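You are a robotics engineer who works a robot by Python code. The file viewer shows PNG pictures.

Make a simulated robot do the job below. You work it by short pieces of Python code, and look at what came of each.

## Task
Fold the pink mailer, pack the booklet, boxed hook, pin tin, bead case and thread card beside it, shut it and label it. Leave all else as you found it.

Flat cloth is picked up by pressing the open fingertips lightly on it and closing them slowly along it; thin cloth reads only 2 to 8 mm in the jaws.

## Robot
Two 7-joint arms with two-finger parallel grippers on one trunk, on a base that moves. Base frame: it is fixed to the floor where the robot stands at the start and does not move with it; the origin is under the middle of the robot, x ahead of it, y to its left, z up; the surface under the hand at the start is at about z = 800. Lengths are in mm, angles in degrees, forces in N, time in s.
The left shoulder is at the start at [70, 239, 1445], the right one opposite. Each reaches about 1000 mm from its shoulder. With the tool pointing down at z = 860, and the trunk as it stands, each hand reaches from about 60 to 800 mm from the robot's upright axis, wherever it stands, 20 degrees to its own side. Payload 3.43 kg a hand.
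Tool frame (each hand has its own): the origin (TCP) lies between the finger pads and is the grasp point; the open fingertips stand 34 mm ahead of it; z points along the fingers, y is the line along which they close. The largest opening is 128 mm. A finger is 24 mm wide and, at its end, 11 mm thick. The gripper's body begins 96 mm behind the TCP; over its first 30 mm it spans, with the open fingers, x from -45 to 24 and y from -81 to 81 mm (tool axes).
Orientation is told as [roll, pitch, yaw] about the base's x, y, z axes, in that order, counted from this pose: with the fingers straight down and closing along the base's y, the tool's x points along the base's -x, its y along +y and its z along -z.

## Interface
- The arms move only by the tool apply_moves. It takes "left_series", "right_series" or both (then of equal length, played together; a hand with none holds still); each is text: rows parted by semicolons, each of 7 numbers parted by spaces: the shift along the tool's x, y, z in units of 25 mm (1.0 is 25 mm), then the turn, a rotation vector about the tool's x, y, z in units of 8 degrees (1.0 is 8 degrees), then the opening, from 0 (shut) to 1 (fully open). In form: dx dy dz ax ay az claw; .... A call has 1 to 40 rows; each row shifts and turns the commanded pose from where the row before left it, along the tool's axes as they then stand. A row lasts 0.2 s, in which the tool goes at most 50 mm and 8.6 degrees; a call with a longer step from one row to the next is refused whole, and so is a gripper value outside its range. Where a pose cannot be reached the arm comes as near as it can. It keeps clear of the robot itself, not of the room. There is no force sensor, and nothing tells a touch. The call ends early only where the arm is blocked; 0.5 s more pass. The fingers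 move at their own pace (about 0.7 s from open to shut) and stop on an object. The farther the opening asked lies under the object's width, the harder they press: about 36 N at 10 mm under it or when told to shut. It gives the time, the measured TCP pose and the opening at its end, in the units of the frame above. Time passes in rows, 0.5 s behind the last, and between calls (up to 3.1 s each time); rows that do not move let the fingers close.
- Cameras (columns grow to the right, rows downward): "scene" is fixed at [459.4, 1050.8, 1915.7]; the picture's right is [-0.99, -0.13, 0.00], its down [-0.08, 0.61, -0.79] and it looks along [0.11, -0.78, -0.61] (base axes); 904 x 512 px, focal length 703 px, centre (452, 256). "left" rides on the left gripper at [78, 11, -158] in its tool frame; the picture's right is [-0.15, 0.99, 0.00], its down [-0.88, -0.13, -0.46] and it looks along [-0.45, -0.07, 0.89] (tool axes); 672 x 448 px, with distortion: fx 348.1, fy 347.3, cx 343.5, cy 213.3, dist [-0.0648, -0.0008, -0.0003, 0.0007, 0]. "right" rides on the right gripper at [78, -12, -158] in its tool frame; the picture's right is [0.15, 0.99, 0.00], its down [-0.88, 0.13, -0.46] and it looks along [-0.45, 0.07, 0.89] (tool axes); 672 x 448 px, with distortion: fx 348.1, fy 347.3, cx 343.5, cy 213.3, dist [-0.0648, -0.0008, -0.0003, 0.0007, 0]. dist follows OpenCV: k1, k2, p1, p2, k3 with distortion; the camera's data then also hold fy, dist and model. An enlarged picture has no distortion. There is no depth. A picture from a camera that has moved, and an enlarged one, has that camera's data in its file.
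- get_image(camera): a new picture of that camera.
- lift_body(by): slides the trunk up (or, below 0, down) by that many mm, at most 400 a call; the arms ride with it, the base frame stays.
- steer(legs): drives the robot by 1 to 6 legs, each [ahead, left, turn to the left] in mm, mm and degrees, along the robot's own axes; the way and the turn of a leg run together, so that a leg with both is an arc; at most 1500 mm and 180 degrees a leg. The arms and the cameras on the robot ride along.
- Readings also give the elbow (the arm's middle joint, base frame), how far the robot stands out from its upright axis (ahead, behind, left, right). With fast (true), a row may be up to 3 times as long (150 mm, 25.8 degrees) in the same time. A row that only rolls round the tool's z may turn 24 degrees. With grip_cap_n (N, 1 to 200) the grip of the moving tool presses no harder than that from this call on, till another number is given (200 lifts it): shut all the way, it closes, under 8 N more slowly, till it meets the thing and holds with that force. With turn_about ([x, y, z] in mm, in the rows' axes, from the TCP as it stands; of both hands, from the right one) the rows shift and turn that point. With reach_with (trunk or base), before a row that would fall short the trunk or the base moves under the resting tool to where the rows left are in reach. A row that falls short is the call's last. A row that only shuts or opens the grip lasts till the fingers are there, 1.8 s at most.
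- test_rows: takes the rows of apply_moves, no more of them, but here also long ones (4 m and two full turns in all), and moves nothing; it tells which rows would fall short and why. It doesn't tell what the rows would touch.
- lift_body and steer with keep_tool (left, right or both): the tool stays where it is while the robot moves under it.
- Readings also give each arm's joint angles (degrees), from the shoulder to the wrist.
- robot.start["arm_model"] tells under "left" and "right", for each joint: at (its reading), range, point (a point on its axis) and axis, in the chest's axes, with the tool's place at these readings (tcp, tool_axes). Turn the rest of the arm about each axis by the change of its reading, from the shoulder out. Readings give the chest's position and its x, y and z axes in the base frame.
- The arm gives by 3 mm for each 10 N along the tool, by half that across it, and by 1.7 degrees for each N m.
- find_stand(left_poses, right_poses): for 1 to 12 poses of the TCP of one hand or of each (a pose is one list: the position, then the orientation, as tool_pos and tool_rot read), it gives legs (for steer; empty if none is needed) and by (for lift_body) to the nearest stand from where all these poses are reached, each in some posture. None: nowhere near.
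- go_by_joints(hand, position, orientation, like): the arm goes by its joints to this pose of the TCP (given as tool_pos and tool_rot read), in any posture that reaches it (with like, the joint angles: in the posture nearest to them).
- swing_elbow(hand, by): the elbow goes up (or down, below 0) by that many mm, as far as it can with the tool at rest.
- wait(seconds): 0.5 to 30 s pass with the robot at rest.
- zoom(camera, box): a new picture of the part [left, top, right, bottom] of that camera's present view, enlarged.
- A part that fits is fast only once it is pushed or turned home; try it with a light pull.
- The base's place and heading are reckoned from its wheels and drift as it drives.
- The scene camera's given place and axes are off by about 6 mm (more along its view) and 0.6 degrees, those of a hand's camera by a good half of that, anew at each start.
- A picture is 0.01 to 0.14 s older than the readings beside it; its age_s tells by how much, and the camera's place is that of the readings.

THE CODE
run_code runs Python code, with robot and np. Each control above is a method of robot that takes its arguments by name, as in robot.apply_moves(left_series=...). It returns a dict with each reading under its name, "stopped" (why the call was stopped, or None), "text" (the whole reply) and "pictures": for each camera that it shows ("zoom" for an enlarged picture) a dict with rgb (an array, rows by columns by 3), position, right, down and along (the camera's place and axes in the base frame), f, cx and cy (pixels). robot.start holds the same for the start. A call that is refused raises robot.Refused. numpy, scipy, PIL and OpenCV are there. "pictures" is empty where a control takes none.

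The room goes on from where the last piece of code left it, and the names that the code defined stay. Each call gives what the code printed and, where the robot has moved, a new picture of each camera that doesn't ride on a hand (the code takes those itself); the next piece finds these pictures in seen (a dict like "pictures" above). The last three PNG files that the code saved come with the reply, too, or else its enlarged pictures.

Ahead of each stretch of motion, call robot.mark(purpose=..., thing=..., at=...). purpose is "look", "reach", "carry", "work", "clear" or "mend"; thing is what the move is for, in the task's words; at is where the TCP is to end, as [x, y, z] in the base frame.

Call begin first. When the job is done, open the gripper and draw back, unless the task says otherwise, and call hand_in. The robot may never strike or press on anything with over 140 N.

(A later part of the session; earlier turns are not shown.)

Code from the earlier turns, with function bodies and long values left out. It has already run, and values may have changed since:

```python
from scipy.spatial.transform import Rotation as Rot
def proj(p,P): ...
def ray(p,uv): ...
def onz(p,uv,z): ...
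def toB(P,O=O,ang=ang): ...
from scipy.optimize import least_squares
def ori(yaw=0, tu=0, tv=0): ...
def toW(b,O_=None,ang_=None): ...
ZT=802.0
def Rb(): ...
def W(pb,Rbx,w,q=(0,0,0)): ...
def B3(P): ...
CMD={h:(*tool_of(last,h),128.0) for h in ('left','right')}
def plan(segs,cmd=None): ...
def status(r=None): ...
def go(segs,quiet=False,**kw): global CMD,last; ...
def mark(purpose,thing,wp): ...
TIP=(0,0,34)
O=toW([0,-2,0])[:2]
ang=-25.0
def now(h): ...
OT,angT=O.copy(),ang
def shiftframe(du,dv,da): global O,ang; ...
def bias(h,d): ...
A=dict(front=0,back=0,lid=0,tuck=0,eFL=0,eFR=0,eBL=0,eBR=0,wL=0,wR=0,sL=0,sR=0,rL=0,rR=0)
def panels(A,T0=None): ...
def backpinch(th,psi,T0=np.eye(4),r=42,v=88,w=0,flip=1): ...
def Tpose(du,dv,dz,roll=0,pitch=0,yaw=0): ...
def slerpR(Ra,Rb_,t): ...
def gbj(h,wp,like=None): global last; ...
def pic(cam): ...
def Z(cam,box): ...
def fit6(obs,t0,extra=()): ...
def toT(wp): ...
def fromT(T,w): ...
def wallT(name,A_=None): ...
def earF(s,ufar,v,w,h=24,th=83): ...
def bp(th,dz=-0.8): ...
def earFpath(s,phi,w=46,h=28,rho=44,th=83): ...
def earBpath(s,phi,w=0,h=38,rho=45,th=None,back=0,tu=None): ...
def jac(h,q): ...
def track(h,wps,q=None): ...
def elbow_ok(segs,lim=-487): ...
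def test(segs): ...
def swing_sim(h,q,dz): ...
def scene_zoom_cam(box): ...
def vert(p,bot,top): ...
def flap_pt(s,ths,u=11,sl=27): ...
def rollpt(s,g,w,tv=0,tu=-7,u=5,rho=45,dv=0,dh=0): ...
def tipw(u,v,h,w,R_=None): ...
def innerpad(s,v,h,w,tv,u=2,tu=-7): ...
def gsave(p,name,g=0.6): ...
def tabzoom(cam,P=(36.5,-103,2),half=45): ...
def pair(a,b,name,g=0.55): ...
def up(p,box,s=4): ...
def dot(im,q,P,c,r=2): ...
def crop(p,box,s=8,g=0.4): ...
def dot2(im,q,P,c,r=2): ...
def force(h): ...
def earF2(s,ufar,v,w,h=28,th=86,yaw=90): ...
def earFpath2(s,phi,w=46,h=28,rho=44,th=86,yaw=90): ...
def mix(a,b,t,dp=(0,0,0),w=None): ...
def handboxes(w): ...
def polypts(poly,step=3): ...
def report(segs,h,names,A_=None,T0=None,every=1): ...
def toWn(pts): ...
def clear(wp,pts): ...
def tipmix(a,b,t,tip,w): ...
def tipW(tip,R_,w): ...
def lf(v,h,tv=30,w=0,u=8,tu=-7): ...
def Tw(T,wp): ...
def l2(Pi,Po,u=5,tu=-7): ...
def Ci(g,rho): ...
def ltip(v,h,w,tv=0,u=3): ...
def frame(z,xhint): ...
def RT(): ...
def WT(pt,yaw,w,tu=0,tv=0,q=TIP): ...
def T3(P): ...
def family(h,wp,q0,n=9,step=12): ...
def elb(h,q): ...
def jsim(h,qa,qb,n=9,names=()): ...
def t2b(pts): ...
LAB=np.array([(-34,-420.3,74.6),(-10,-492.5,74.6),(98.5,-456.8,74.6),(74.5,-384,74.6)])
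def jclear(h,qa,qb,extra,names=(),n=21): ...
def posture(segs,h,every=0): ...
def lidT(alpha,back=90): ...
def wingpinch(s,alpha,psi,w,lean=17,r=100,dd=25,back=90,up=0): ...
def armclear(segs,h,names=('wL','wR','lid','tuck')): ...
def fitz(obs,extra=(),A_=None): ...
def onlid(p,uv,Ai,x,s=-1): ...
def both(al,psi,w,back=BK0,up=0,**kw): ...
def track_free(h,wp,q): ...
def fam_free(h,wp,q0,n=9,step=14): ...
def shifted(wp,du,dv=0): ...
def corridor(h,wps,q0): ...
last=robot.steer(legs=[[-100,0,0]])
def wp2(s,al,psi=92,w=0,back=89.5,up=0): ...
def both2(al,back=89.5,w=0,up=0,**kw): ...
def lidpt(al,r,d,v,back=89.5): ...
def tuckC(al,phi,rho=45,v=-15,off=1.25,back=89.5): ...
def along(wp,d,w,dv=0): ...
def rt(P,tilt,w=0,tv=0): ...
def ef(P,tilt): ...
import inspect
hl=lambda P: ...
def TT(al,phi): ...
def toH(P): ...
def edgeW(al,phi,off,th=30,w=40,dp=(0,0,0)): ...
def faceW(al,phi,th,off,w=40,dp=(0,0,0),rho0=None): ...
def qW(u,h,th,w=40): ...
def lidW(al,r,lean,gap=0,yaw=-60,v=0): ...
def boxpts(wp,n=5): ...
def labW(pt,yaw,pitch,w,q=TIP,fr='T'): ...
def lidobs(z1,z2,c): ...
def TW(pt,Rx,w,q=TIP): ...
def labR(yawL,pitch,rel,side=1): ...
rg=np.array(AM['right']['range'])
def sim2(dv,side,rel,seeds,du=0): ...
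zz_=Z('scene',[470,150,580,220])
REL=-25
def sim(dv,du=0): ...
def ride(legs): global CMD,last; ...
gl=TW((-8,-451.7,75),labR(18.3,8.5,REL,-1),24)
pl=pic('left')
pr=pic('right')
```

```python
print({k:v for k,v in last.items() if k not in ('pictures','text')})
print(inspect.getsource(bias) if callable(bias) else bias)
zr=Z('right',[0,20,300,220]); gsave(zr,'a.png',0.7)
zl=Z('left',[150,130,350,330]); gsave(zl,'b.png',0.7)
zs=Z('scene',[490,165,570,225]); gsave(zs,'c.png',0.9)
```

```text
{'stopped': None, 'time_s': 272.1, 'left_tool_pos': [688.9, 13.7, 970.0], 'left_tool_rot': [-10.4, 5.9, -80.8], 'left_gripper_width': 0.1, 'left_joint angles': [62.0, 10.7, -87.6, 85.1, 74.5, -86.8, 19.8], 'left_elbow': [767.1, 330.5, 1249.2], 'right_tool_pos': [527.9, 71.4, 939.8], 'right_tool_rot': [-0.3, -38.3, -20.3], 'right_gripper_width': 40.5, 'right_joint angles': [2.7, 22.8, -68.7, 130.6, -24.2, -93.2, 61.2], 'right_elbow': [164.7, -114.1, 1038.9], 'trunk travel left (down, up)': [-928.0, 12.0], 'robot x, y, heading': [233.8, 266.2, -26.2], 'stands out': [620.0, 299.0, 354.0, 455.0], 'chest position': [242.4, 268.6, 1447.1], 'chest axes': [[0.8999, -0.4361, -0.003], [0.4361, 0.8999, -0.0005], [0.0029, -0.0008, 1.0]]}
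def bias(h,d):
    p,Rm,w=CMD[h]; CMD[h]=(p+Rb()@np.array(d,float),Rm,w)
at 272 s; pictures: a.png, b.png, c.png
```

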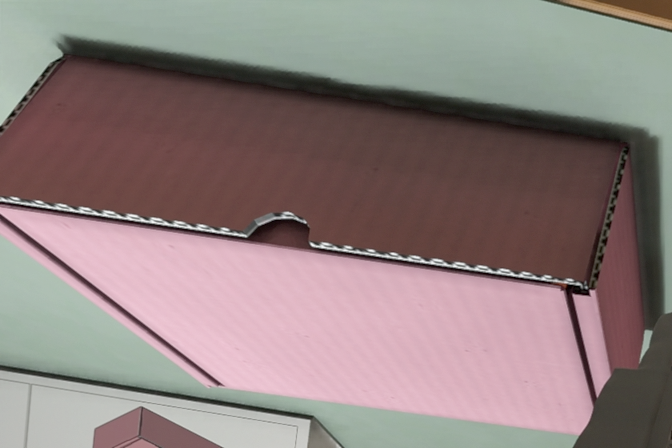

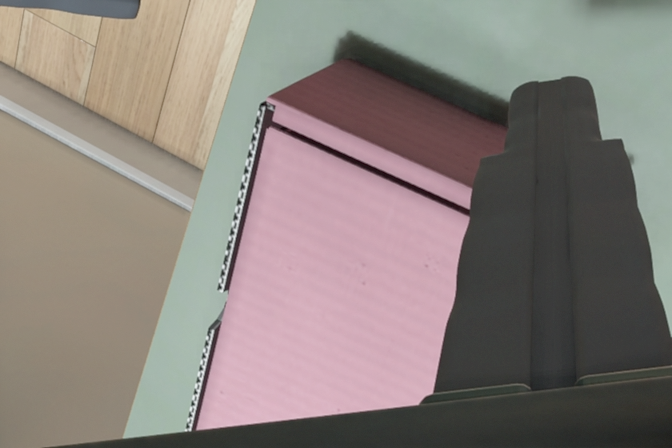

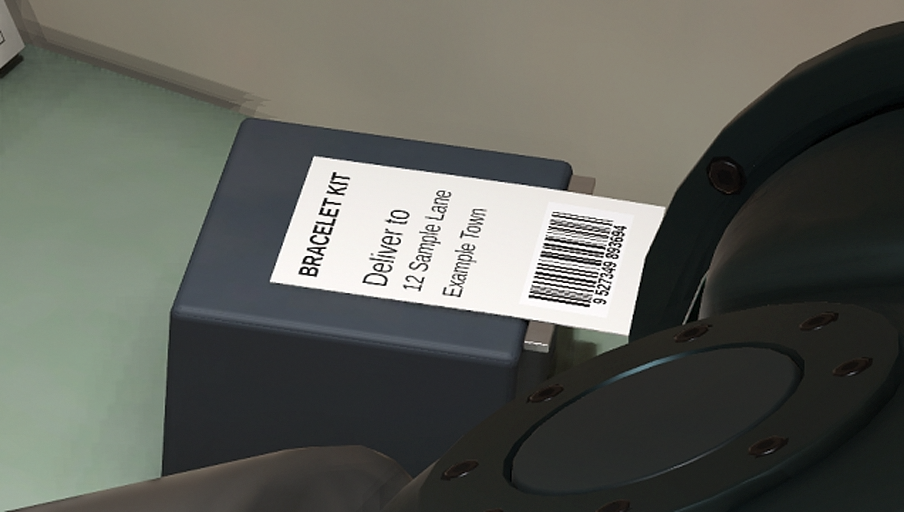

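```python
obs=[(zr,(589,287),lambda P:P['front'][6]),(zr,(247,235),lambda P:P['front'][2]),(zr,(310,243),lambda P:P['front'][5]),(zr,(62,57),(-71,-109.5,0)),(zr,(628,145),(-71,109.5,0)),(zr,(226,385),lambda P:P['lid'][0]+[0,0,1]),(zr,(566,292),lambda P:P['lid'][2]+[0,0,1]),
(zl,(262,104),lambda P:P['front'][6]),(zl,(222,290),lambda P:P['front'][5]),(zl,(212,328),lambda P:P['front'][2]),(zl,(337,60),(-71,109.5,0)),(zl,(272,127),lambda P:P['lid'][2]+[0,0,1])]
x=fitz(obs,('lid',))
O_old,ang_old=O.copy(),ang
shiftframe(*x[:3])
Rz=Rot.from_euler('z',ang-ang_old,degrees=True).as_matrix()[:2,:2]; OT_old=OT.copy(); OT=O+Rz@(OT-O_old); angT=angT+ang-ang_old
for h,e in (('left',(0.3,1.5,0)),('right',(0.7,-1.5,-2.2))):
    p,Rm=now(h); CMD[h]=(p-Rb()@np.array(e),Rm,CMD[h][2])
status()
look=TW((-75,-425,122),labR(18.3,15,REL,-1),30)
mid=TW((-135,-140,135),(RT().T@mix(CMD['right'],look,0.55)[1]),35)
segs=[{'right':mid},{'right':look}]
print(test(segs)); posture(segs,'right',2)
Pn=panels(A); bp=np.vstack([polypts(Pn[k]) for k in ('front','lid','sL','sR')])
print([clear(t['right'],bp)[0] for t in plan(segs)[2]]); print([clear(t['right'],boxpts(CMD['left']))[0] for t in plan(segs)[2]])
print([round(min(b[2] for b in boxpts(t['right'],3))) for t in plan(segs)[2]])
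```

```text
du,dv,da,dz [-0.53  0.63 -0.37 -0.09] {'lid': 91.3} res [ 1.  -0.4  1.6  0.5  0.3 -0.   1.3  0.4  0.7 -1.1 -1.7  2.  -1.2 -1.6
 -0.1  2.1  2.2 -2.1  0.9 -0.3  1.4 -0.7  0.3  0.4  1.1 -1.1 -0.  -0.5
 -0.1  0.5 -3.   4.2  0.4  0.2  0.6 -0.4]
left tcp [ 48.  170.2 168. ] err [ 1.   0.3 -1.4] rot err [0.  0.1 0. ] w 0.1 /0 q [62, 11, -88, 85, 74, -87, 20] elb [ 15. 495. 447.]
right tcp [-123.   170.3  137.8] err [ 0.2 -3.  -2.7] rot err [ 0.1 -0.   0. ] w 40.5 /40 q [3, 23, -69, 131, -24, -93, 61] elb [-402. -127.  237.]
right elbow nearest the wall: -424 at row 13; end [  6.  75. -79.  86. -79. -61.  69.] [-435. -422.  507.]
14 rows: every row is in reach
True
right joint margins [ 70.  51.  68.   9.  85.  21. 103.] elbow v -424.0 -191.0 u min -438.0 h min 255.0 end [  6.  75. -79.  86. -79. -61.  69.]
   [-105.  128.  116.] [  4.  28. -70. 133. -25. -94.  57.] [-414. -191.  255.]
   [-110.   38.  122.] [  5.  40. -73. 135. -29. -92.  52.] [-415. -267.  299.]
   [-114.  -51.  128.] [  5.  52. -75. 135. -35. -86.  48.] [-422. -335.  360.]
   [-119. -139.  135.] [  4.  63. -78. 131. -43. -79.  48.] [-433. -385.  426.]
   [-110. -223.  131.] [  4.  71. -78. 122. -51. -72.  51.] [-436. -410.  475.]
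   [-101. -306.  128.] [  5.  75. -79. 111. -60. -66.  57.] [-438. -421.  505.]
   [ -92. -388.  124.] [  6.  76. -79.  96. -72. -62.  64.] [-437. -424.  512.]
[55.7, 54.8, 57.4, 59.8, 62.3, 65.0, 67.4, 78.2, 107.6, 144.7, 184.8, 215.4, 250.8, 288.5]
[124.2, 141.1, 165.9, 194.8, 222.0, 248.3, 276.9, 302.9, 331.8, 362.2, 392.9, 423.1, 454.7, 487.9]
[105, 104, 104, 104, 105, 107, 109, 106, 104, 102, 96, 89, 81, 69]
at 272 s; pictures: scene
```

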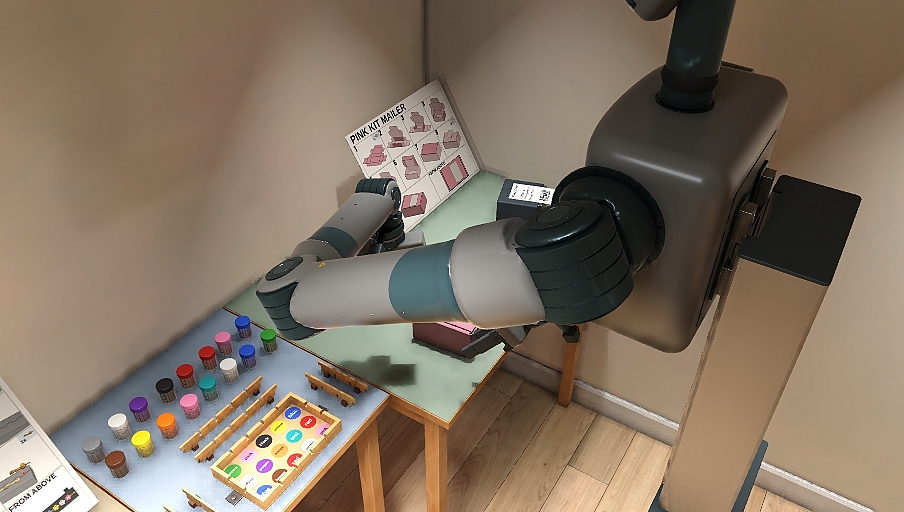

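```python
gl=TW((-8,-451.7,75),labR(18.3,8.5,REL,-1),24)
mark('reach','label',gl)
go(segs)
pr=pic('right'); gsave(pr,'a.png',0.7)
print(T3(np.array(last['right_elbow'])).round())
uv=proj(pr,np.array([TW(p_,np.eye(3),0,(0,0,0))[0] for p_ in LAB])); print(uv.round())
zs=Z('scene',[490,160,620,250]); gsave(zs,'b.png',0.9)
```

```text
t 276.2 14 rows
left tcp [ 47.9 168.7 168.4] err [ 0.9 -1.1 -1. ] rot err [0.1 0.1 0. ] w 0.1 /0 q [62, 11, -88, 85, 74, -87, 20] elb [ 12. 498. 446.]
right tcp [-121.3 -424.5  125.5] err [-1.8 -3.3 -4.5] rot err [ 0.1  0.  -0.2] w 30.5 /30 q [5, 75, -78, 87, -79, -62, 68] elb [-443. -393.  505.]
[-433. -425.  505.]
[[386. 181.]
 [401.  80.]
 [349. 111.]
 [339. 183.]]
at 276 s; pictures: scene, a.png, b.png
```

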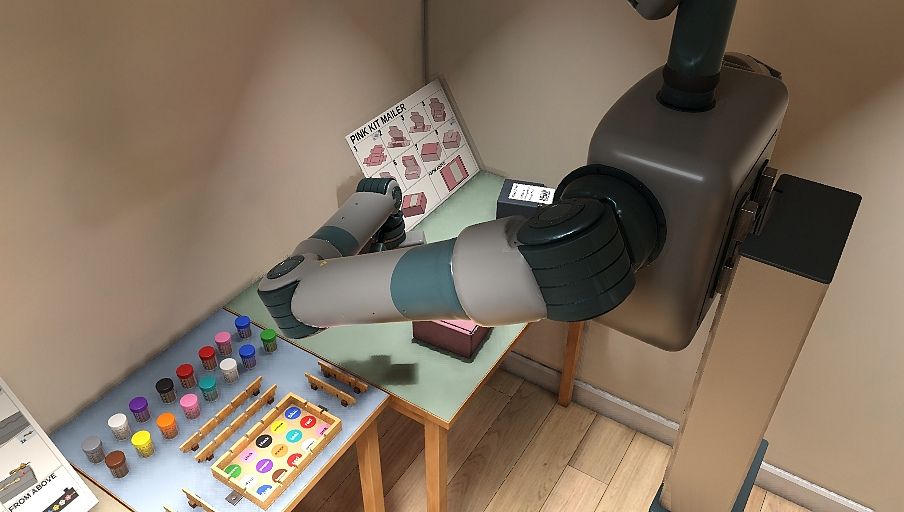

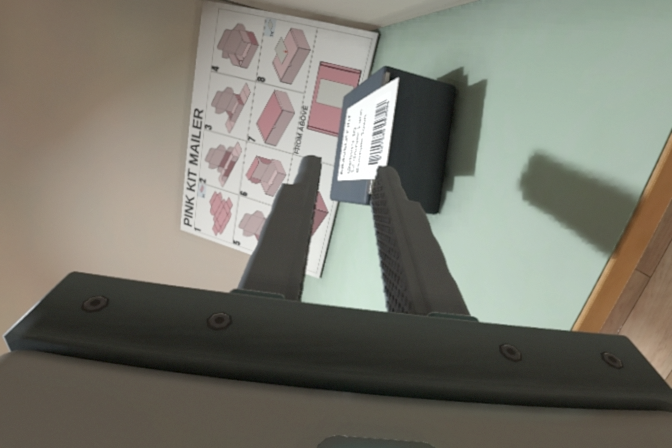

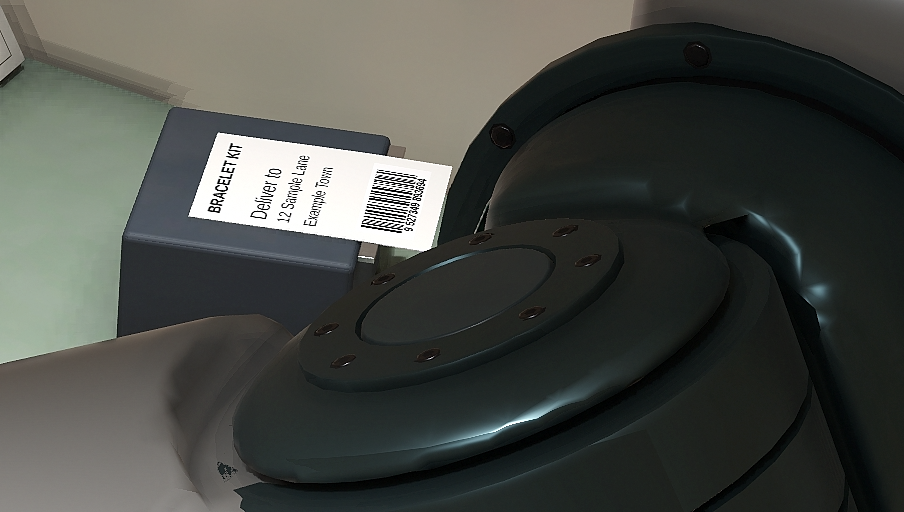

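```python
zr=Z('right',[315,55,465,215]); gsave(zr,'a.png',1.0)
print(proj(zr,np.array([TW(p_,np.eye(3),0,(0,0,0))[0] for p_ in LAB])).round())
Ls=[T3(onz(zs,uv,ZT+74.6)) for uv in [(430,250),(453,166),(217,133),(189,216)]]; print(np.round(Ls,1))
print([T3(onz(zs,uv,ZT+73)).round(1) for uv in [(375,257),(406,147)]])
```

```text
[[323. 355.]
 [364.  74.]
 [222. 161.]
 [194. 360.]]
[[ -30.4 -423.    74.6]
 [  -7.  -494.1   74.6]
 [ 102.  -457.7   74.6]
 [  77.5 -386.4   74.6]]
[array([ -10.6, -405.9,   73. ]), array([  20.6, -499.2,   73. ])]
at 276 s; pictures: a.png
```

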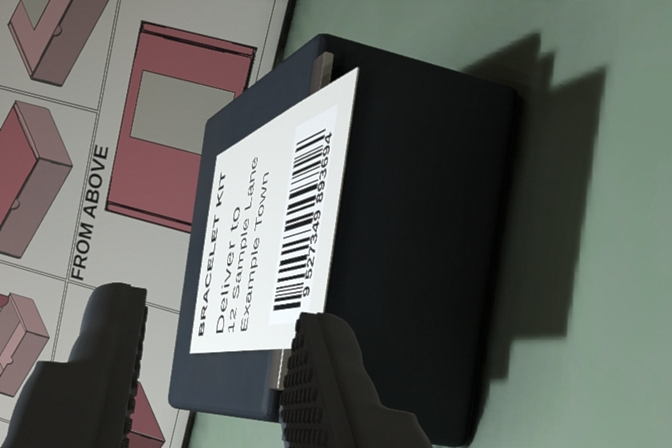

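```python
LC=np.array([(-57,38,0),(-57,-38,0),(57,-38,0),(57,38,0.)])  # near-left, near-right, far-right, far-left
def fitlab(obs,x0,free=(0,1,2,3),fr='T'):
    x0=np.array(x0,float)
    def pts(x):
        Rl=(Rot.from_euler('z',x[3],degrees=True)*Rot.from_euler('y',x[4],degrees=True)*Rot.from_euler('x',x[5],degrees=True)).as_matrix(); P=LC@Rl.T+x[:3]
        return np.array([(np.r_[OT,ZT]+RT()@p) if fr=='T' else toW(p) for p in P])
    def f(y):
        x=x0.copy(); x[list(free)]=y; P=pts(x); r=[]
        for p,uv,k in obs:
            o,d=ray(p,uv)
            if np.isscalar(k): r+=list(np.cross(P[k]-o,d))
            else: n=np.cross(d,P[k[1]]-P[k[0]]); r.append((P[k[0]]-o)@n/np.linalg.norm(n))
        return np.array(r)
    s=least_squares(f,x0[list(free)]); x=x0.copy(); x[list(free)]=s.x; print(x.round(1),s.fun.round(1)); return x,pts(x)
ob=[(zr,(358,67),1),(zr,(217,154),2),(zr,(190,353),3),(zr,(326,311),(0,1)),(zr,(280,349),(0,3))]
xl,Pl=fitlab(ob,[32,-438,74.6,18.3,0,0])
xl2,_=fitlab(ob,[32,-438,74.6,18.3,0,0],(0,1,3))
print([T3(p).round(1) for p in Pl])
print('bar',[T3(onz(zr,uv,ZT+xl[2]-1)).round(1) for uv in [(332,54),(316,58),(283,390)]])
p,Rm=now('right')
for uv in [(146,289),(301,313)]:
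    o,d=ray(zr,uv); o=Rm.T@(o-p); d=Rm.T@d; print((o+d*(33-o[2])/d[2]).round(1))
```

```text
[  32.  -440.4   76.7   18.1    0.     0. ] [ 0.1 -0.2  0.4 -0.2 -0.5 -0.1 -0.  -0.  -0.  -0.8 -0.2]
[  36.8 -439.9   74.6   18.2    0.     0. ] [-0.2 -0.1 -0.3 -0.6 -1.  -0.6  0.  -0.7  0.5 -0.8  0.5]
[array([ -33.9, -421.9,   76.7]), array([ -10.4, -494.2,   76.7]), array([  98. , -458.9,   76.7]), array([  74.4, -386.6,   76.7])]
bar [array([  13.3, -497. ,   75.7]), array([  25. , -495.6,   75.7]), array([ -17. , -404.1,   75.7])]
[ 12.2 -16.4  33. ]
[12. 16. 33.]
at 276 s; pictures: none, as the robot has not moved
```

```python
ax=np.array([np.cos(np.radians(18.1)),np.sin(np.radians(18.1)),0]); Ncen=np.array([33.5,-440.2,76.0])-57*ax
ERR=np.array([-1.5,-3.0,-4.2])
Rg=labR(18.1,8.5,REL,-1); G=Ncen+13*ax+[0,0,-1.0]
preg=TW(G-38*np.array([0.99,-0.12,-0.1])-ERR,Rg,28); gl=TW(G-ERR,Rg,26)
segs=[{'right':preg,'v':25},{'right':gl,'n':3}]
print(test(segs)); posture(segs,'right')
mark('reach','label',gl)
go(segs)
zr=Z('right',[270,40,440,240]); gsave(zr,'a.png',0.9)
zq=Z('right',[295,125,405,205]); gsave(zq,'b.png',0.8)
p,Rm=now('right'); print(T3(p+Rm@TIP).round(1),G.round(1))
```

```text
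right elbow nearest the wall: -418 at row 1; end [ 12.  62. -77.  64. -88. -59.  83.] [-402. -387.  426.]
6 rows: every row is in reach
True
right joint margins [72. 75. 69. 62. 76. 52. 89.] elbow v -418.0 -387.0 u min -432.0 h min 426.0 end [ 12.  62. -77.  64. -88. -59.  83.]
t 277.9 6 rows
left tcp [ 47.9 168.7 168.5] err [ 0.9 -1.1 -0.9] rot err [0.1 0.1 0. ] w 0.1 /0 q [62, 11, -88, 85, 74, -87, 20] elb [ 12. 498. 446.]
right tcp [ -54.5 -458.1   79.6] err [ 0.4 -4.3 -4.2] rot err [ 0.3 -0.2  0. ] w 26.9 /26 q [11, 62, -77, 63, -89, -60, 84] elb [-410. -355.  427.]
[  -6.3 -452.9   73.9] [  -8.3 -453.9   75. ]
at 278 s; pictures: scene, a.png, b.png
```

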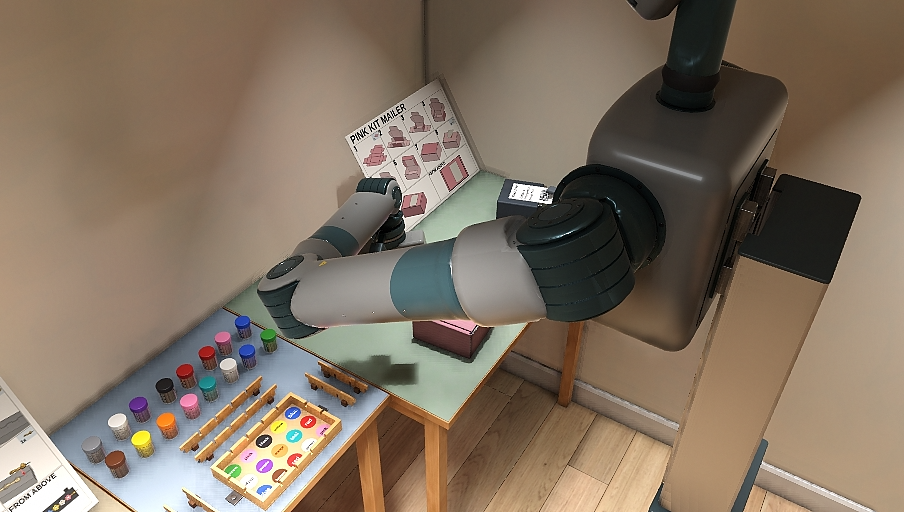

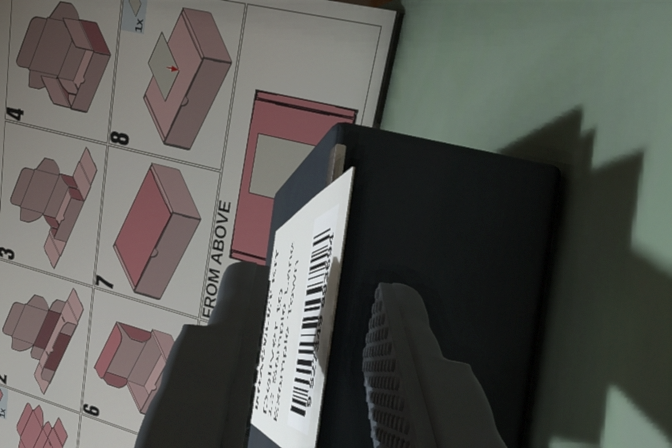

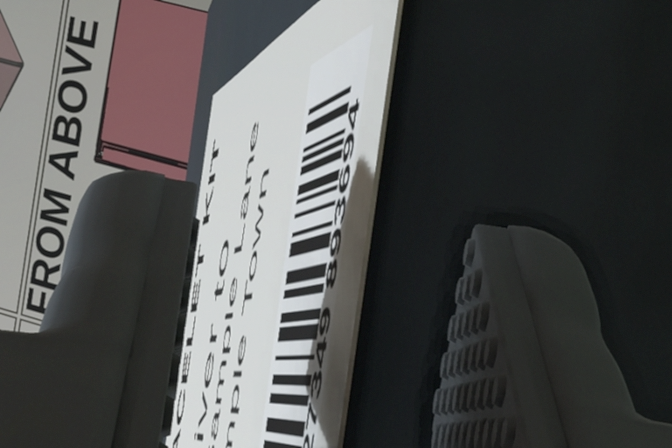

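```python
ob2=[(zr,(354,167),1),(zq,(212,95),2),(zr,(317,440),(0,1))]
xl,Pl=fitlab(ob+ob2,[32,-438,74.6,18.3,0,0])
xl3,_=fitlab(ob2,[32,-440,76,18.1,0,0],(0,1,2))
p,Rm=now('right'); print('label corners in tool',((Pl-p)@Rm).round(1))
zs=Z('scene',[520,175,575,215]); gsave(zs,'a.png',0.8)
```

```text
[  37.4 -439.3   73.8   18.3    0.     0. ] [-0.7 -0.4 -0.9 -1.  -1.5 -1.2 -0.2 -1.2  0.1 -0.4 -0.1  0.7  1.1  1.1
  0.3  0.3  1.2 -1.5]
[  28.3 -439.1   74.5   18.1    0.     0. ] [ 0.  -0.   0.2 -0.1 -0.2 -0.2 -0.3]
label corners in tool [[-29.1   1.8   8.2]
 [ 39.8   1.7  40.4]
 [ -8.1 -14.7 142.6]
 [-76.9 -14.6 110.3]]
at 278 s; pictures: a.png
```

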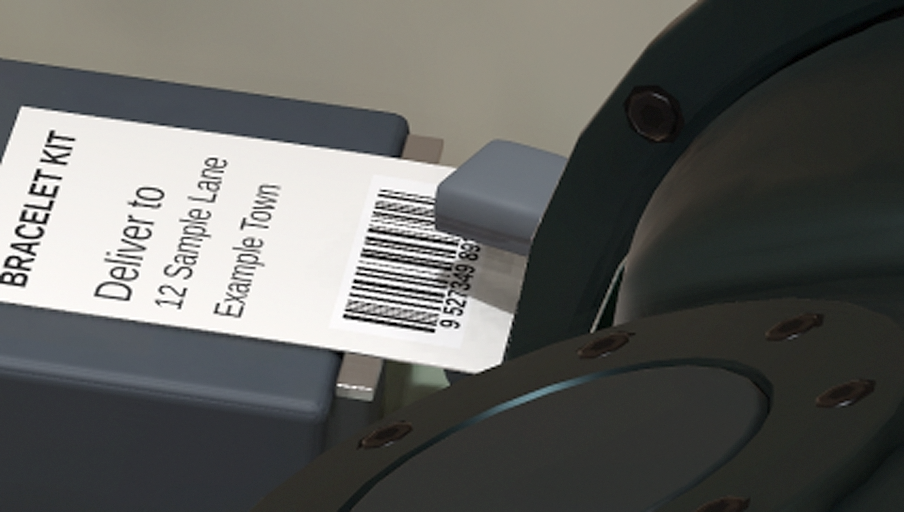

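```python
c_=p+Rm@np.array([-11.5,-13.6,33.5]); f_=onz(zs,(437,229),c_[2]); off_=c_-f_; print('scene offset',(RT().T@off_).round(1))
zs_=dict(zs); zs_['position']=np.array(zs['position'])+off_
ob3=[(zs_,(21,106),2),(zs_,(3,301),(0,3)),(zs_,(470,373),(0,3)),(zs_,(445,166),(1,2)),(zs_,(0,165),(2,3))]
x4,_=fitlab(ob3,[32,-440,74.5,18.1,0,0],(0,1,3))
x5,Pl=fitlab(ob3+ob2,[32,-440,74.5,18.1,0,0])
print('label corners in tool',((Pl-p)@Rm).round(1))
print('bar front in tool',[(Rm.T@(onz(zs_,uv,ZT+73.5)-p)).round(1) for uv in [(375,388),(443,141)]])
```

```text
scene offset [-0.7  5.8  0. ]
[  35.4 -434.    74.5   17.8    0.     0. ] [-0.  -0.1  0.1 -0.   0.4 -0.4  0.1]
[  37.  -437.7   72.3   18.2    0.     0. ] [ 0.1 -0.   0.1  0.3  1.   0.1  0.1 -0.2 -0.1 -0.5 -0.4 -1.1 -0.3 -0.1]
label corners in tool [[-30.7   3.3   7.8]
 [ 38.2   3.1  39.9]
 [ -9.5 -13.3 142.1]
 [-78.4 -13.1 110. ]]
bar front in tool [array([-52.9,  -1.1,  21.9]), array([35.5, -1.4, 64.2])]
at 278 s; pictures: none, as the robot has not moved
```

```python
p0,R0_,_=CMD['right']; aw=RT()@ax; up_=np.array([0,0,1.])
g1=(p0+2.5*aw-0.5*up_,R0_,20.); g2=(g1[0],R0_,0.)
mark('reach','label',g2)
pe1=(g1[0]+15*up_+0.5*aw,R0_,0.); pe2=(g1[0]+36*up_-6*aw,R0_,0.)
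go([{'right':g1,'n':1},{'right':g2,'jump':True}]); 
zq=Z('right',[295,125,405,205]); gsave(zq,'c.png',0.8)
mark('carry','label',pe2)
go([{'right':pe1,'n':4},{'right':pe2,'n':3}]); print(force('right'))
zr=Z('right',[270,40,440,240]); gsave(zr,'a.png',0.9)
zs=Z('scene',[495,165,575,220]); gsave(zs,'b.png',0.8)
```

```text
t 278.7 2 rows
left tcp [ 47.4 168.9 168.6] err [ 0.4 -0.9 -0.8] rot err [ 0.1  0.1 -0.1] w 0.1 /0 q [62, 11, -88, 85, 74, -87, 20] elb [ 12. 495. 445.]
right tcp [ -54.5 -457.6   81.2] err [-2.1 -4.4 -2.1] rot err [ 0.  -0.6 -0. ] w 0.3 /0 q [11, 62, -77, 62, -89, -60, 84] elb [-408. -355.  423.]
t 280.7 7 rows
left tcp [ 48.  168.9 168.4] err [ 0.9 -1.  -1. ] rot err [0.  0.1 0. ] w 0.1 /0 q [62, 11, -88, 85, 74, -87, 20] elb [ 11. 495. 448.]
right tcp [ -56.6 -459.5  115.6] err [ 1.7 -5.  -3.7] rot err [ 0.   0.1 -0.2] w 0.3 /0 q [10, 68, -76, 72, -86, -59, 80] elb [-419. -374.  458.]
[ -5. -12. -18.]
at 281 s; pictures: scene, c.png, a.png, b.png
```

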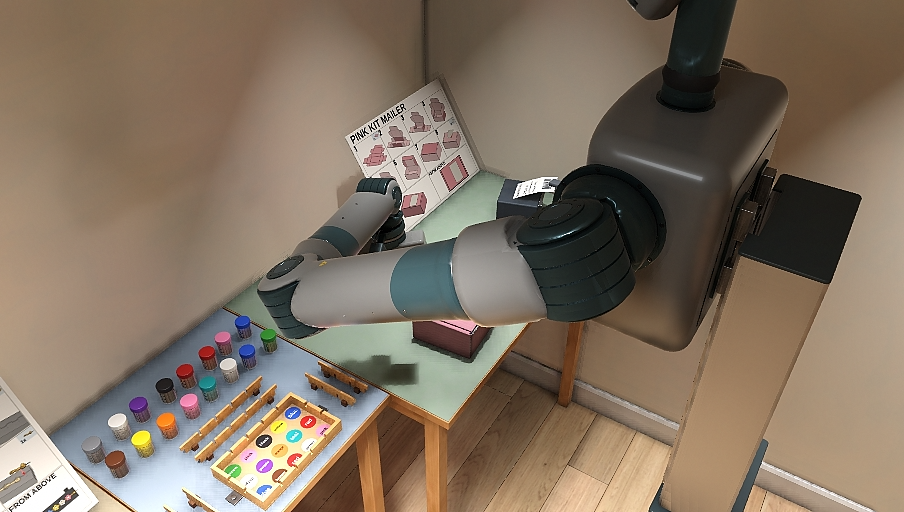

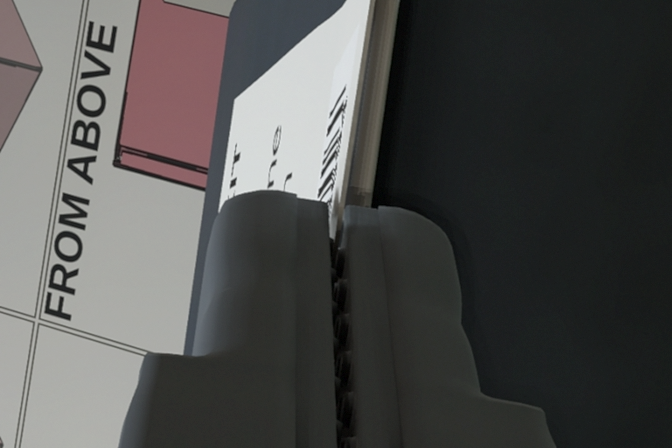

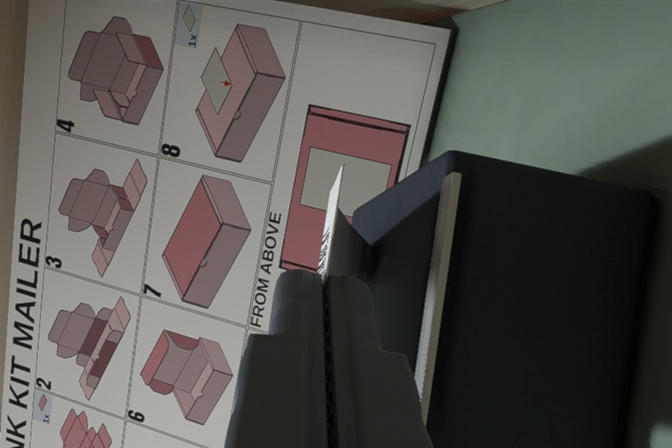

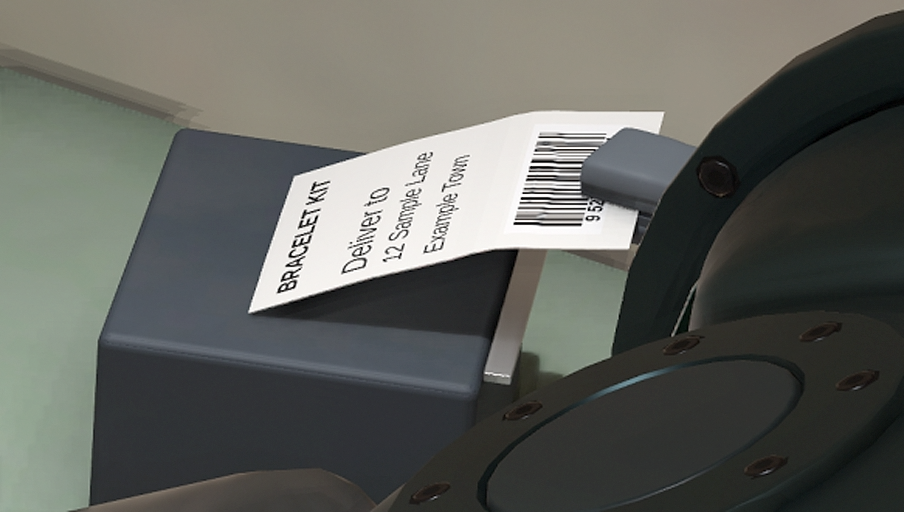

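```python
c1=TW((-25,-448,155),labR(17,5,REL,-1),0); c2=TW((-45,-380,175),labR(14,3,REL,-1),0); c3=TW((-65,-230,170),labR(9,3,REL,-1),0)
segs=[{'right':c1,'v':25},{'right':c2,'v':35},{'right':c3,'v':40}]
print(test(segs)); posture(segs,'right')
mark('carry','label',W((-43,-19.5,90),labR(0,9,REL,-1),0,TIP))
go(segs)
zr=Z('right',[270,60,470,260]); gsave(zr,'a.png',0.8)
p,Rm=now('right'); uv=proj(pic('scene'),p+Rm@TIP); print(uv)
zs=Z('scene',[int(uv[0])-70,int(uv[1])-35,int(uv[0])+20,int(uv[1])+35]); gsave(zs,'b.png',0.8)
pl=pic('left'); gsave(pl,'c.png',0.8)
```

```text
right elbow nearest the wall: -420 at row 4; end [  3.  61. -74. 110. -70. -83.  36.] [-432. -380.  412.]
9 rows: every row is in reach
True
right joint margins [69. 74. 72. 34. 80. 32. 94.] elbow v -420.0 -380.0 u min -433.0 h min 412.0 end [  3.  61. -74. 110. -70. -83.  36.]
t 283.0 9 rows
left tcp [ 47.9 168.7 168.4] err [ 0.9 -1.1 -1. ] rot err [0.  0.1 0. ] w 0.1 /0 q [62, 11, -88, 85, 74, -87, 20] elb [  9. 494. 447.]
right tcp [ -90.7 -225.7  168.6] err [-1.1 -2.5 -3. ] rot err [ 0.1  0.1 -0.1] w 0.3 /0 q [4, 62, -75, 110, -70, -84, 37] elb [-429. -347.  414.]
[531.54 213.42]
at 283 s; pictures: scene, a.png, b.png, c.png
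```

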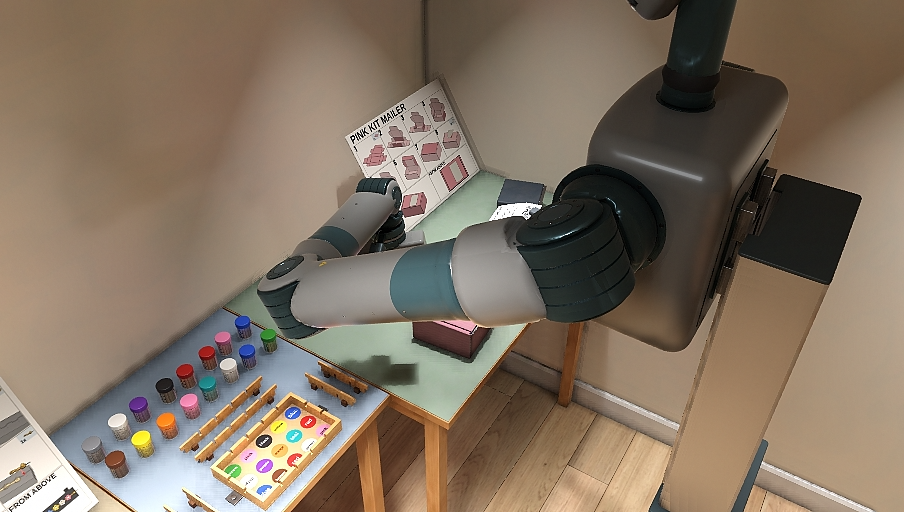

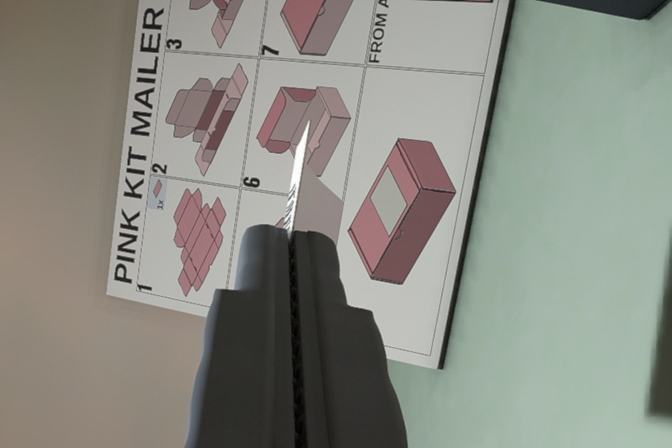

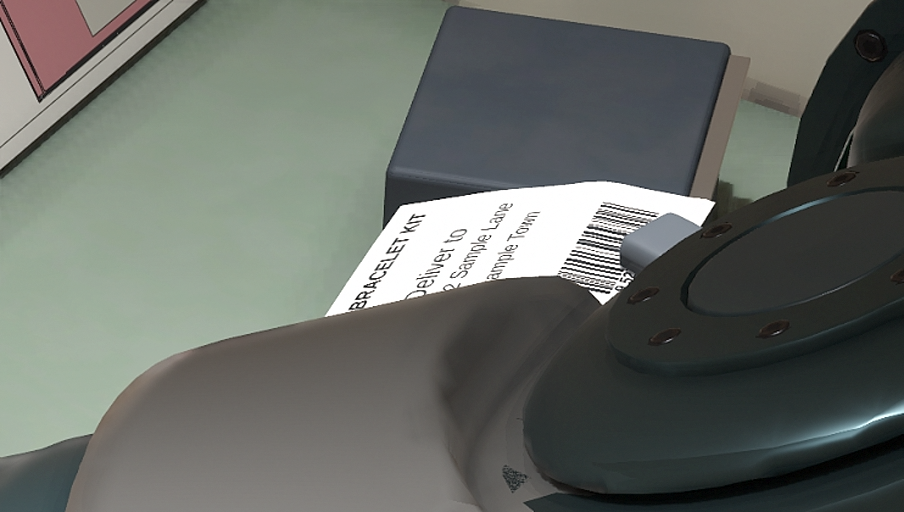

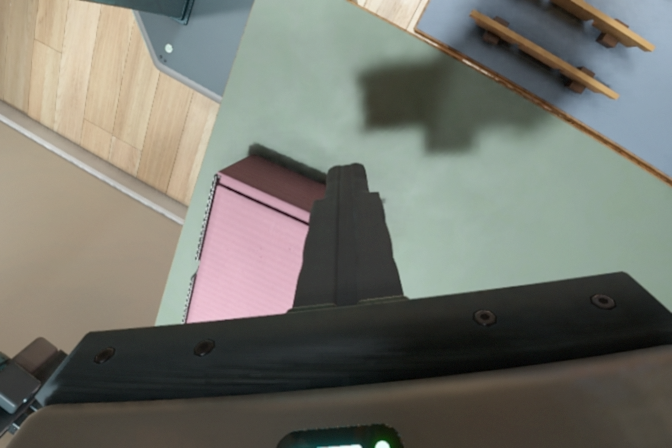

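```python
def labpts(wp,x):
    """x: near-edge centre (tool x,z), yaw of the label axis from tool z toward -x, droops d1,d2; returns 8 world points: k*2+(0 left,1 right)"""
    p,Rm=wp[0],wp[1]; a=np.radians(x[2]); e=np.array([-np.sin(a),0,np.cos(a)]); s=np.array([-np.cos(a),0,-np.sin(a)]); dn=np.array([0,1.,0])
    c=np.array([x[0],0,x[1]]); out=[]; 
    for k,d in enumerate((0,x[3],x[3]+x[4],None)):
        out+=[c+38*s,c-38*s]
        if d is not None: c=c+38*(e*np.cos(np.radians(d))+dn*np.sin(np.radians(d)))
    return p+np.array(out)@Rm.T
def fithand(obs,x0,wp):
    def f(x):
        P=labpts(wp,x); r=[]
        for p,uv,k in obs:
            o,d=ray(p,uv)
            if np.isscalar(k): r+=list(np.cross(P[k]-o,d))
            else: n=np.cross(d,P[k[1]]-P[k[0]]); r.append((P[k[0]]-o)@n/np.linalg.norm(n))
        return np.array(r)
    s=least_squares(f,x0); print(s.x.round(1),s.fun.round(1)); return s.x
p,Rm=now('right')
c_=p+Rm@np.array([-11.5,-1,33.5]); f_=onz(zs,(622,263),c_[2]); off2=c_-f_; print('scene offset',(RT().T@off2).round(1))
zs_=dict(zs); zs_['position']=np.array(zs['position'])+off2
oh=[(zr,(308,121),1),(zr,(305,170),3),(zr,(344,203),7),(zs_,(716,201),1),(zs_,(600,181),3),(zs_,(497,190),5),(zs_,(401,205),7),(zs_,(330,315),(6,7))]
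xh=fithand(oh,[3,22,25,22,6],(p,Rm))
print(np.array([B3(q) for q in labpts((p,Rm),xh)]).round(1), B3(p+Rm@TIP))
```

```text
scene offset [-0.3  5.3  0. ]
[ 2.8 22.6 25.4 17.2  5.9] [-0.3 -0.1 -1.6  2.1  3.2  2.6 -0.1  0.3 -1.3 -0.2  0.5 -0.7  0.3 -0.5
  0.8  0.3 -0.4  0.6 -0.9 -0.1  0.1 -0.6]
[[ -72.6 -197.7  168.3]
 [ -67.6 -273.6  168.3]
 [ -34.7 -195.2  166.3]
 [ -29.7 -271.1  166.3]
 [   0.8 -192.9  153.2]
 [   5.9 -268.7  153.2]
 [  34.9 -190.6  136.4]
 [  39.9 -266.5  136.4]] [ -58.48 -237.24  167.72]
at 283 s; pictures: none, as the robot has not moved
```

```python
NQ=(2.8,0,22.6); RELh=-25.4
def layW(u,v,h,pitch,yaw=0,w=0,err=(0,0,0)): return W(np.array([u,v,h],float)-np.array(err),labR(yaw,pitch,RELh,-1),w,NQ)
EL=np.array([0,-2,-3.])
hovR=layW(-50,-19.5,123,4,err=EL); hovL=W((42,-19.5,140),ori(0,4,0),40,TIP)
midR=layW(-56,-120,148,3.5,yaw=2,err=EL); midL=W((42,70,140),ori(-28,8,0),22,TIP)
segs=[{'right':midR,'left':midL,'v':35},{'right':hovR,'left':hovL,'v':25}]
print(test(segs)); posture(segs,'right'); posture(segs,'left')
for t in plan(segs)[2]:
    lp_=np.array([B3(q) for q in labpts(t['right'],xh)]); dense=np.vstack([polypts(lp_[[0,1,3,2]]),polypts(lp_[[2,3,5,4]]),polypts(lp_[[4,5,7,6]])])
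    print(lp_[6:].mean(0).round(),clear(t['left'],dense),clear(t['left'],boxpts(t['right'],5)),clear(t['right'],bp))
```

```text
right elbow nearest the wall: -368 at row 1; end [  5.  32. -78. 104. -73. -93.  15.] [-410. -222.  269.]
10 rows: every row is in reach
True
right joint margins [ 71.  55.  69.  33.  91.  22. 139.] elbow v -368.0 -222.0 u min -427.0 h min 269.0 end [  5.  32. -78. 104. -73. -93.  15.]
left joint margins [108.   8.  60.  55.  90.  27.  93.] elbow v 309.0 486.0 u min -92.0 h min 443.0 end [ 60. -15. -84.  57.  63. -87.  79.]
[  41. -205.  135.] (264.9, 'palm') (262.0, 'palm') (94.7, 'palm')
[  43. -182.  131.] (226.9, 'palm') (233.8, 'palm') (89.9, 'palm')
[  46. -159.  126.] (193.8, 'palm') (200.5, 'palm') (76.9, 'F+')
[  49. -137.  122.] (166.5, 'f-') (169.9, 'palm') (67.0, 'F+')
[  51. -114.  118.] (122.8, 'f-') (152.2, 'palm') (63.5, 'F+')
[ 53. -95. 113.] (85.3, 'f-') (136.9, 'F-') (58.4, 'F+')
[ 54. -76. 108.] (50.8, 'f-') (101.7, 'f-') (53.3, 'F+')
[ 55. -56. 103.] (24.3, 'f-') (72.7, 'f-') (48.2, 'F+')
[ 56. -37.  98.] (26.6, 'f-') (61.2, 'f-') (43.1, 'F+')
[ 57. -18.  92.] (31.5, 'f+') (63.6, 'f+') (38.1, 'F+')
at 283 s; pictures: scene
```

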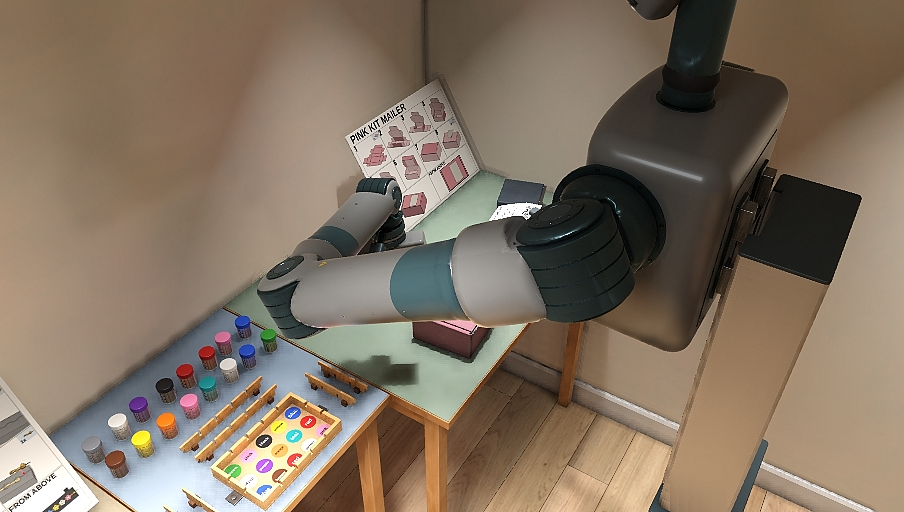

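```python
posture(segs+[{'left':W((40,-19.5,72),ori(0,0,0),40,TIP)},{'left':W((-45,-19.5,72),ori(0,0,0),40,TIP)}],'left')
mark('carry','label',layW(-55,-19.5,89,6))
go(segs)
pl=pic('left'); gsave(pl,'a.png',0.9)
zr=Z('right',[270,20,520,300]); gsave(zr,'b.png',0.8)
```

```text
left joint margins [108.   6.  55.  50.  90.  27.  81.] elbow v 299.0 486.0 u min -124.0 h min 397.0 end [ 52. -14. -92.  68.  53. -84.  91.]
t 285.7 10 rows
left tcp [ 45.9 -21.  172.1] err [ 1.5 -1.5 -1.8] rot err [0.1 0.1 0.1] w 40.4 /40 q [60, -16, -84, 57, 62, -87, 79] elb [-34. 303. 450.]
right tcp [-69.5 -10.1 122.7] err [-0.4 -4.8 -4.6] rot err [0.3 0.2 0.1] w 0.3 /0 q [5, 33, -78, 104, -73, -94, 16] elb [-401. -195.  268.]
at 286 s; pictures: scene, a.png, b.png
```

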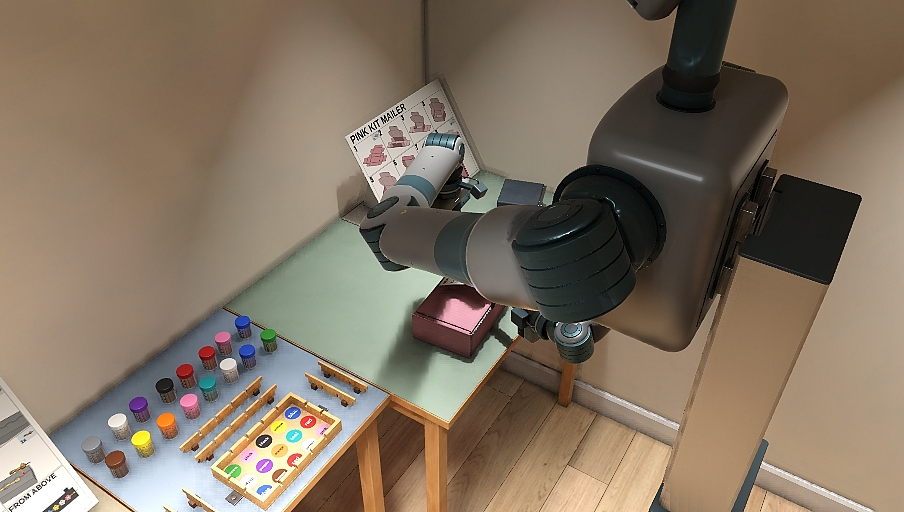

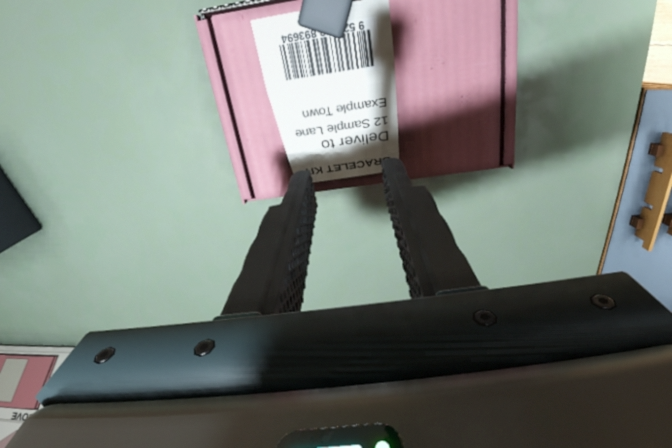

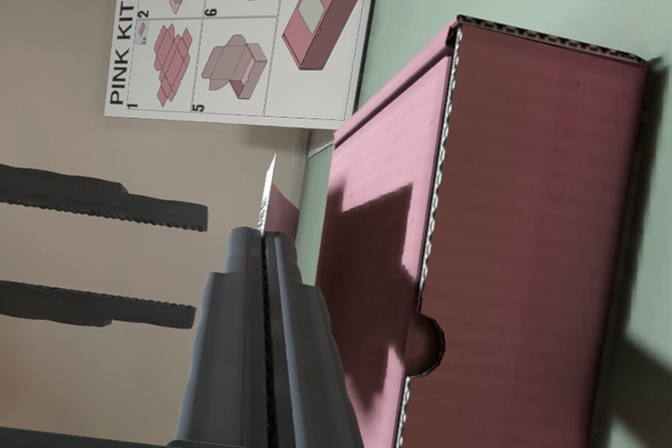

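```python
zl=Z('left',[185,0,525,226]); gsave(zl,'a.png',0.8)
zl2=Z('left',[240,0,420,120]); gsave(zl2,'b.png',0.9)
zl3=Z('left',[255,100,435,220]); gsave(zl3,'c.png',0.7)
```

```text
at 286 s; pictures: a.png, b.png, c.png
```

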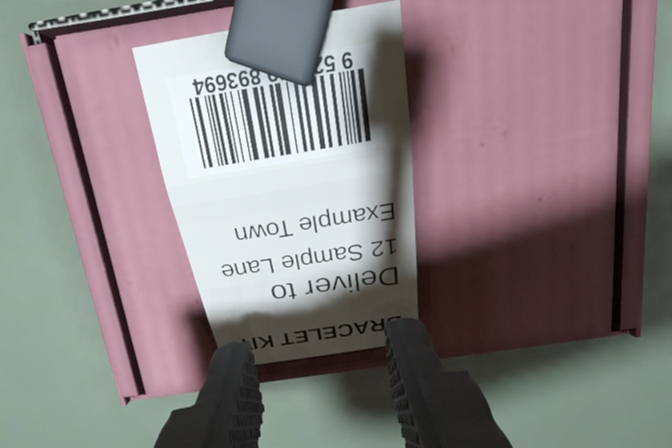

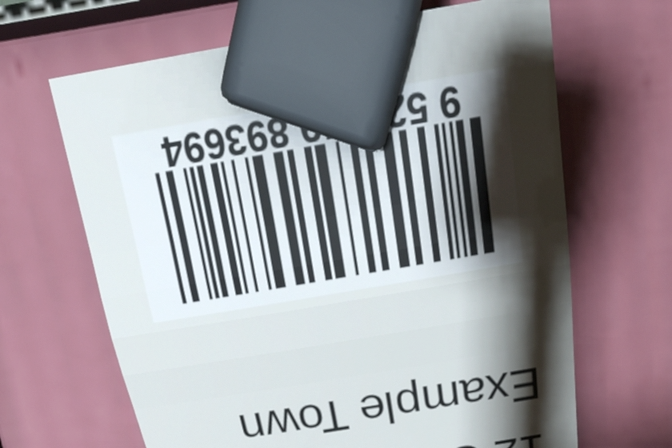

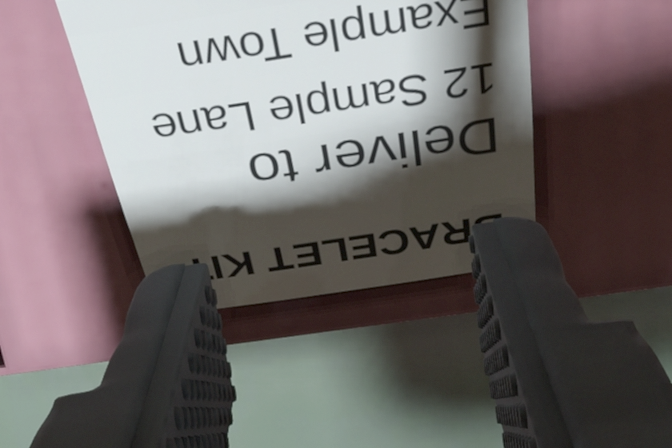

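```python
obs=[(zl,(54,36),lambda P:P['lid'][1]+[0,0,1]),(zl,(146,394),lambda P:P['lid'][0]+[0,0,1]),(zl,(612,331),lambda P:P['lid'][3]+[0,0,1]),(zl,(626,0),lambda P:P['lid'][[2,3]]+[0,0,1]),(zl,(230,3),lambda P:P['lid'][[1,2]]+[-1,0,0])]
obsR=[(zr,(459,28),lambda P:P['front'][1]),(zr,(418,310),lambda P:P['front'][2]),(zr,(407,378),lambda P:P['front'][5]),(zr,(646,60),(-71,-109.5,0)),(zr,(336,147),lambda P:P['lid'][0]+[0,0,1])]
xb=fitz(obs); xb2=fitz(obsR); xb3=fitz(obs+obsR)
p,Rm=now('right')
ol=[(zl,(132,47),1),(zl,(400,0),0),(zl,(164,188),(1,3)),(zl,(408,100),(0,2)),(zl,(415,220),(2,4)),(zl,(187,253),(3,5)),(zl,(215,338),(5,7)),(zl,(418,310),(4,6)),(zl,(260,364),(6,7)),(zl,(384,347),(6,7)),(zr,(299,210),7)]
xh2=fithand(ol,xh,(p,Rm))
Lp=labpts((p,Rm),xh2)
for xx_ in (xb,xb3):
    Oi=toW([xx_[0],xx_[1],0])[:2]; print(np.array([np.r_[toB(q,Oi,ang+xx_[2]),q[2]-ZT-xx_[3]] for q in Lp]).round(1))
```

```text
du,dv,da,dz [-4.84 -0.13  0.01  0.54] {} res [-0.5 -0.4  0.2 -0.2  0.8 -0.4  0.1  0.6  0.2  1.  -0.7]
du,dv,da,dz [ 6.28 -2.99 -1.88 -2.11] {} res [-0.5 -0.4 -0.  -0.2  0.9 -1.1  1.2  0.3  2.3 -1.4 -1.4  0.2  0.5  1.
 -0.8]
du,dv,da,dz [-3.85 -0.14 -0.24  1.39] {} res [-0.3 -0.1  0.1  0.5  1.3 -0.5  0.5  2.   0.8  0.5 -0.   0.8 -0.7  2.6
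 -0.9 -0.  -1.7  0.1 -0.7  0.5 -1.2 -3.4  2.5  0.8  2.5 -3.3]
[ 5.9 20.2 25.6 21.3 -3.6] [ 0.1 -0.1 -0.  -0.2 -0.2 -0.  -0.4 -0.1  0.3 -0.   0.2  0.2 -0.2 -0.
 -0.1 -0.1 -0.2]
[[-49.7  16.1 124. ]
 [-49.2 -59.9 123.7]
 [-11.8  16.3 121.3]
 [-11.3 -59.7 120.9]
 [ 22.6  16.6 105. ]
 [ 23.  -59.4 104.6]
 [ 57.8  16.9  90.9]
 [ 58.3 -59.1  90.5]]
[[-50.7  15.9 123.2]
 [-50.  -60.1 122.8]
 [-12.8  16.3 120.5]
 [-12.1 -59.7 120.1]
 [ 21.5  16.7 104.1]
 [ 22.3 -59.3 103.8]
 [ 56.8  17.1  90. ]
 [ 57.5 -58.9  89.7]]
at 286 s; pictures: none, as the robot has not moved
```

```python
lay1=layW(-51.5,-17.5,109,5,yaw=-0.4,err=EL); lay2=layW(-55.7,-17.5,90,6,yaw=-0.4,err=EL)
ELL=np.array([1.5+4.2,-1.5,-1.8])
def prL(u,h,lean=0,w=40): return W(np.array([u,-19.5,h])-ELL,ori(0,lean,0),w,TIP)
segs=[{'right':lay1,'left':prL(39,120,3),'n':3},{'right':lay2,'left':prL(38,90,1),'n':4}]
print(test(segs))
mark('carry','label',lay2)
go(segs)
zl=Z('left',[145,0,545,266]); gsave(zl,'a.png',0.7)
zr=Z('right',[270,20,520,300]); gsave(zr,'b.png',0.8)
```

```text
right elbow nearest the wall: -221 at row 1; end [  5.  31. -78.  99. -71. -93.  18.] [-413. -211.  263.]
7 rows: every row is in reach
True
t 287.7 7 rows
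left tcp [ 34.2 -20.  125.9] err [ 1.3 -2.   0.1] rot err [0.2 0.2 0.1] w 40.4 /40 q [57, -16, -87, 56, 57, -83, 80] elb [-48. 302. 427.]
right tcp [-74.6  -6.5  90.8] err [ 0.1 -3.3 -4.2] rot err [ 0.1 -0.1 -0. ] w 0.3 /0 q [4, 31, -78, 99, -72, -92, 18] elb [-403. -183.  264.]
at 288 s; pictures: scene, a.png, b.png
```

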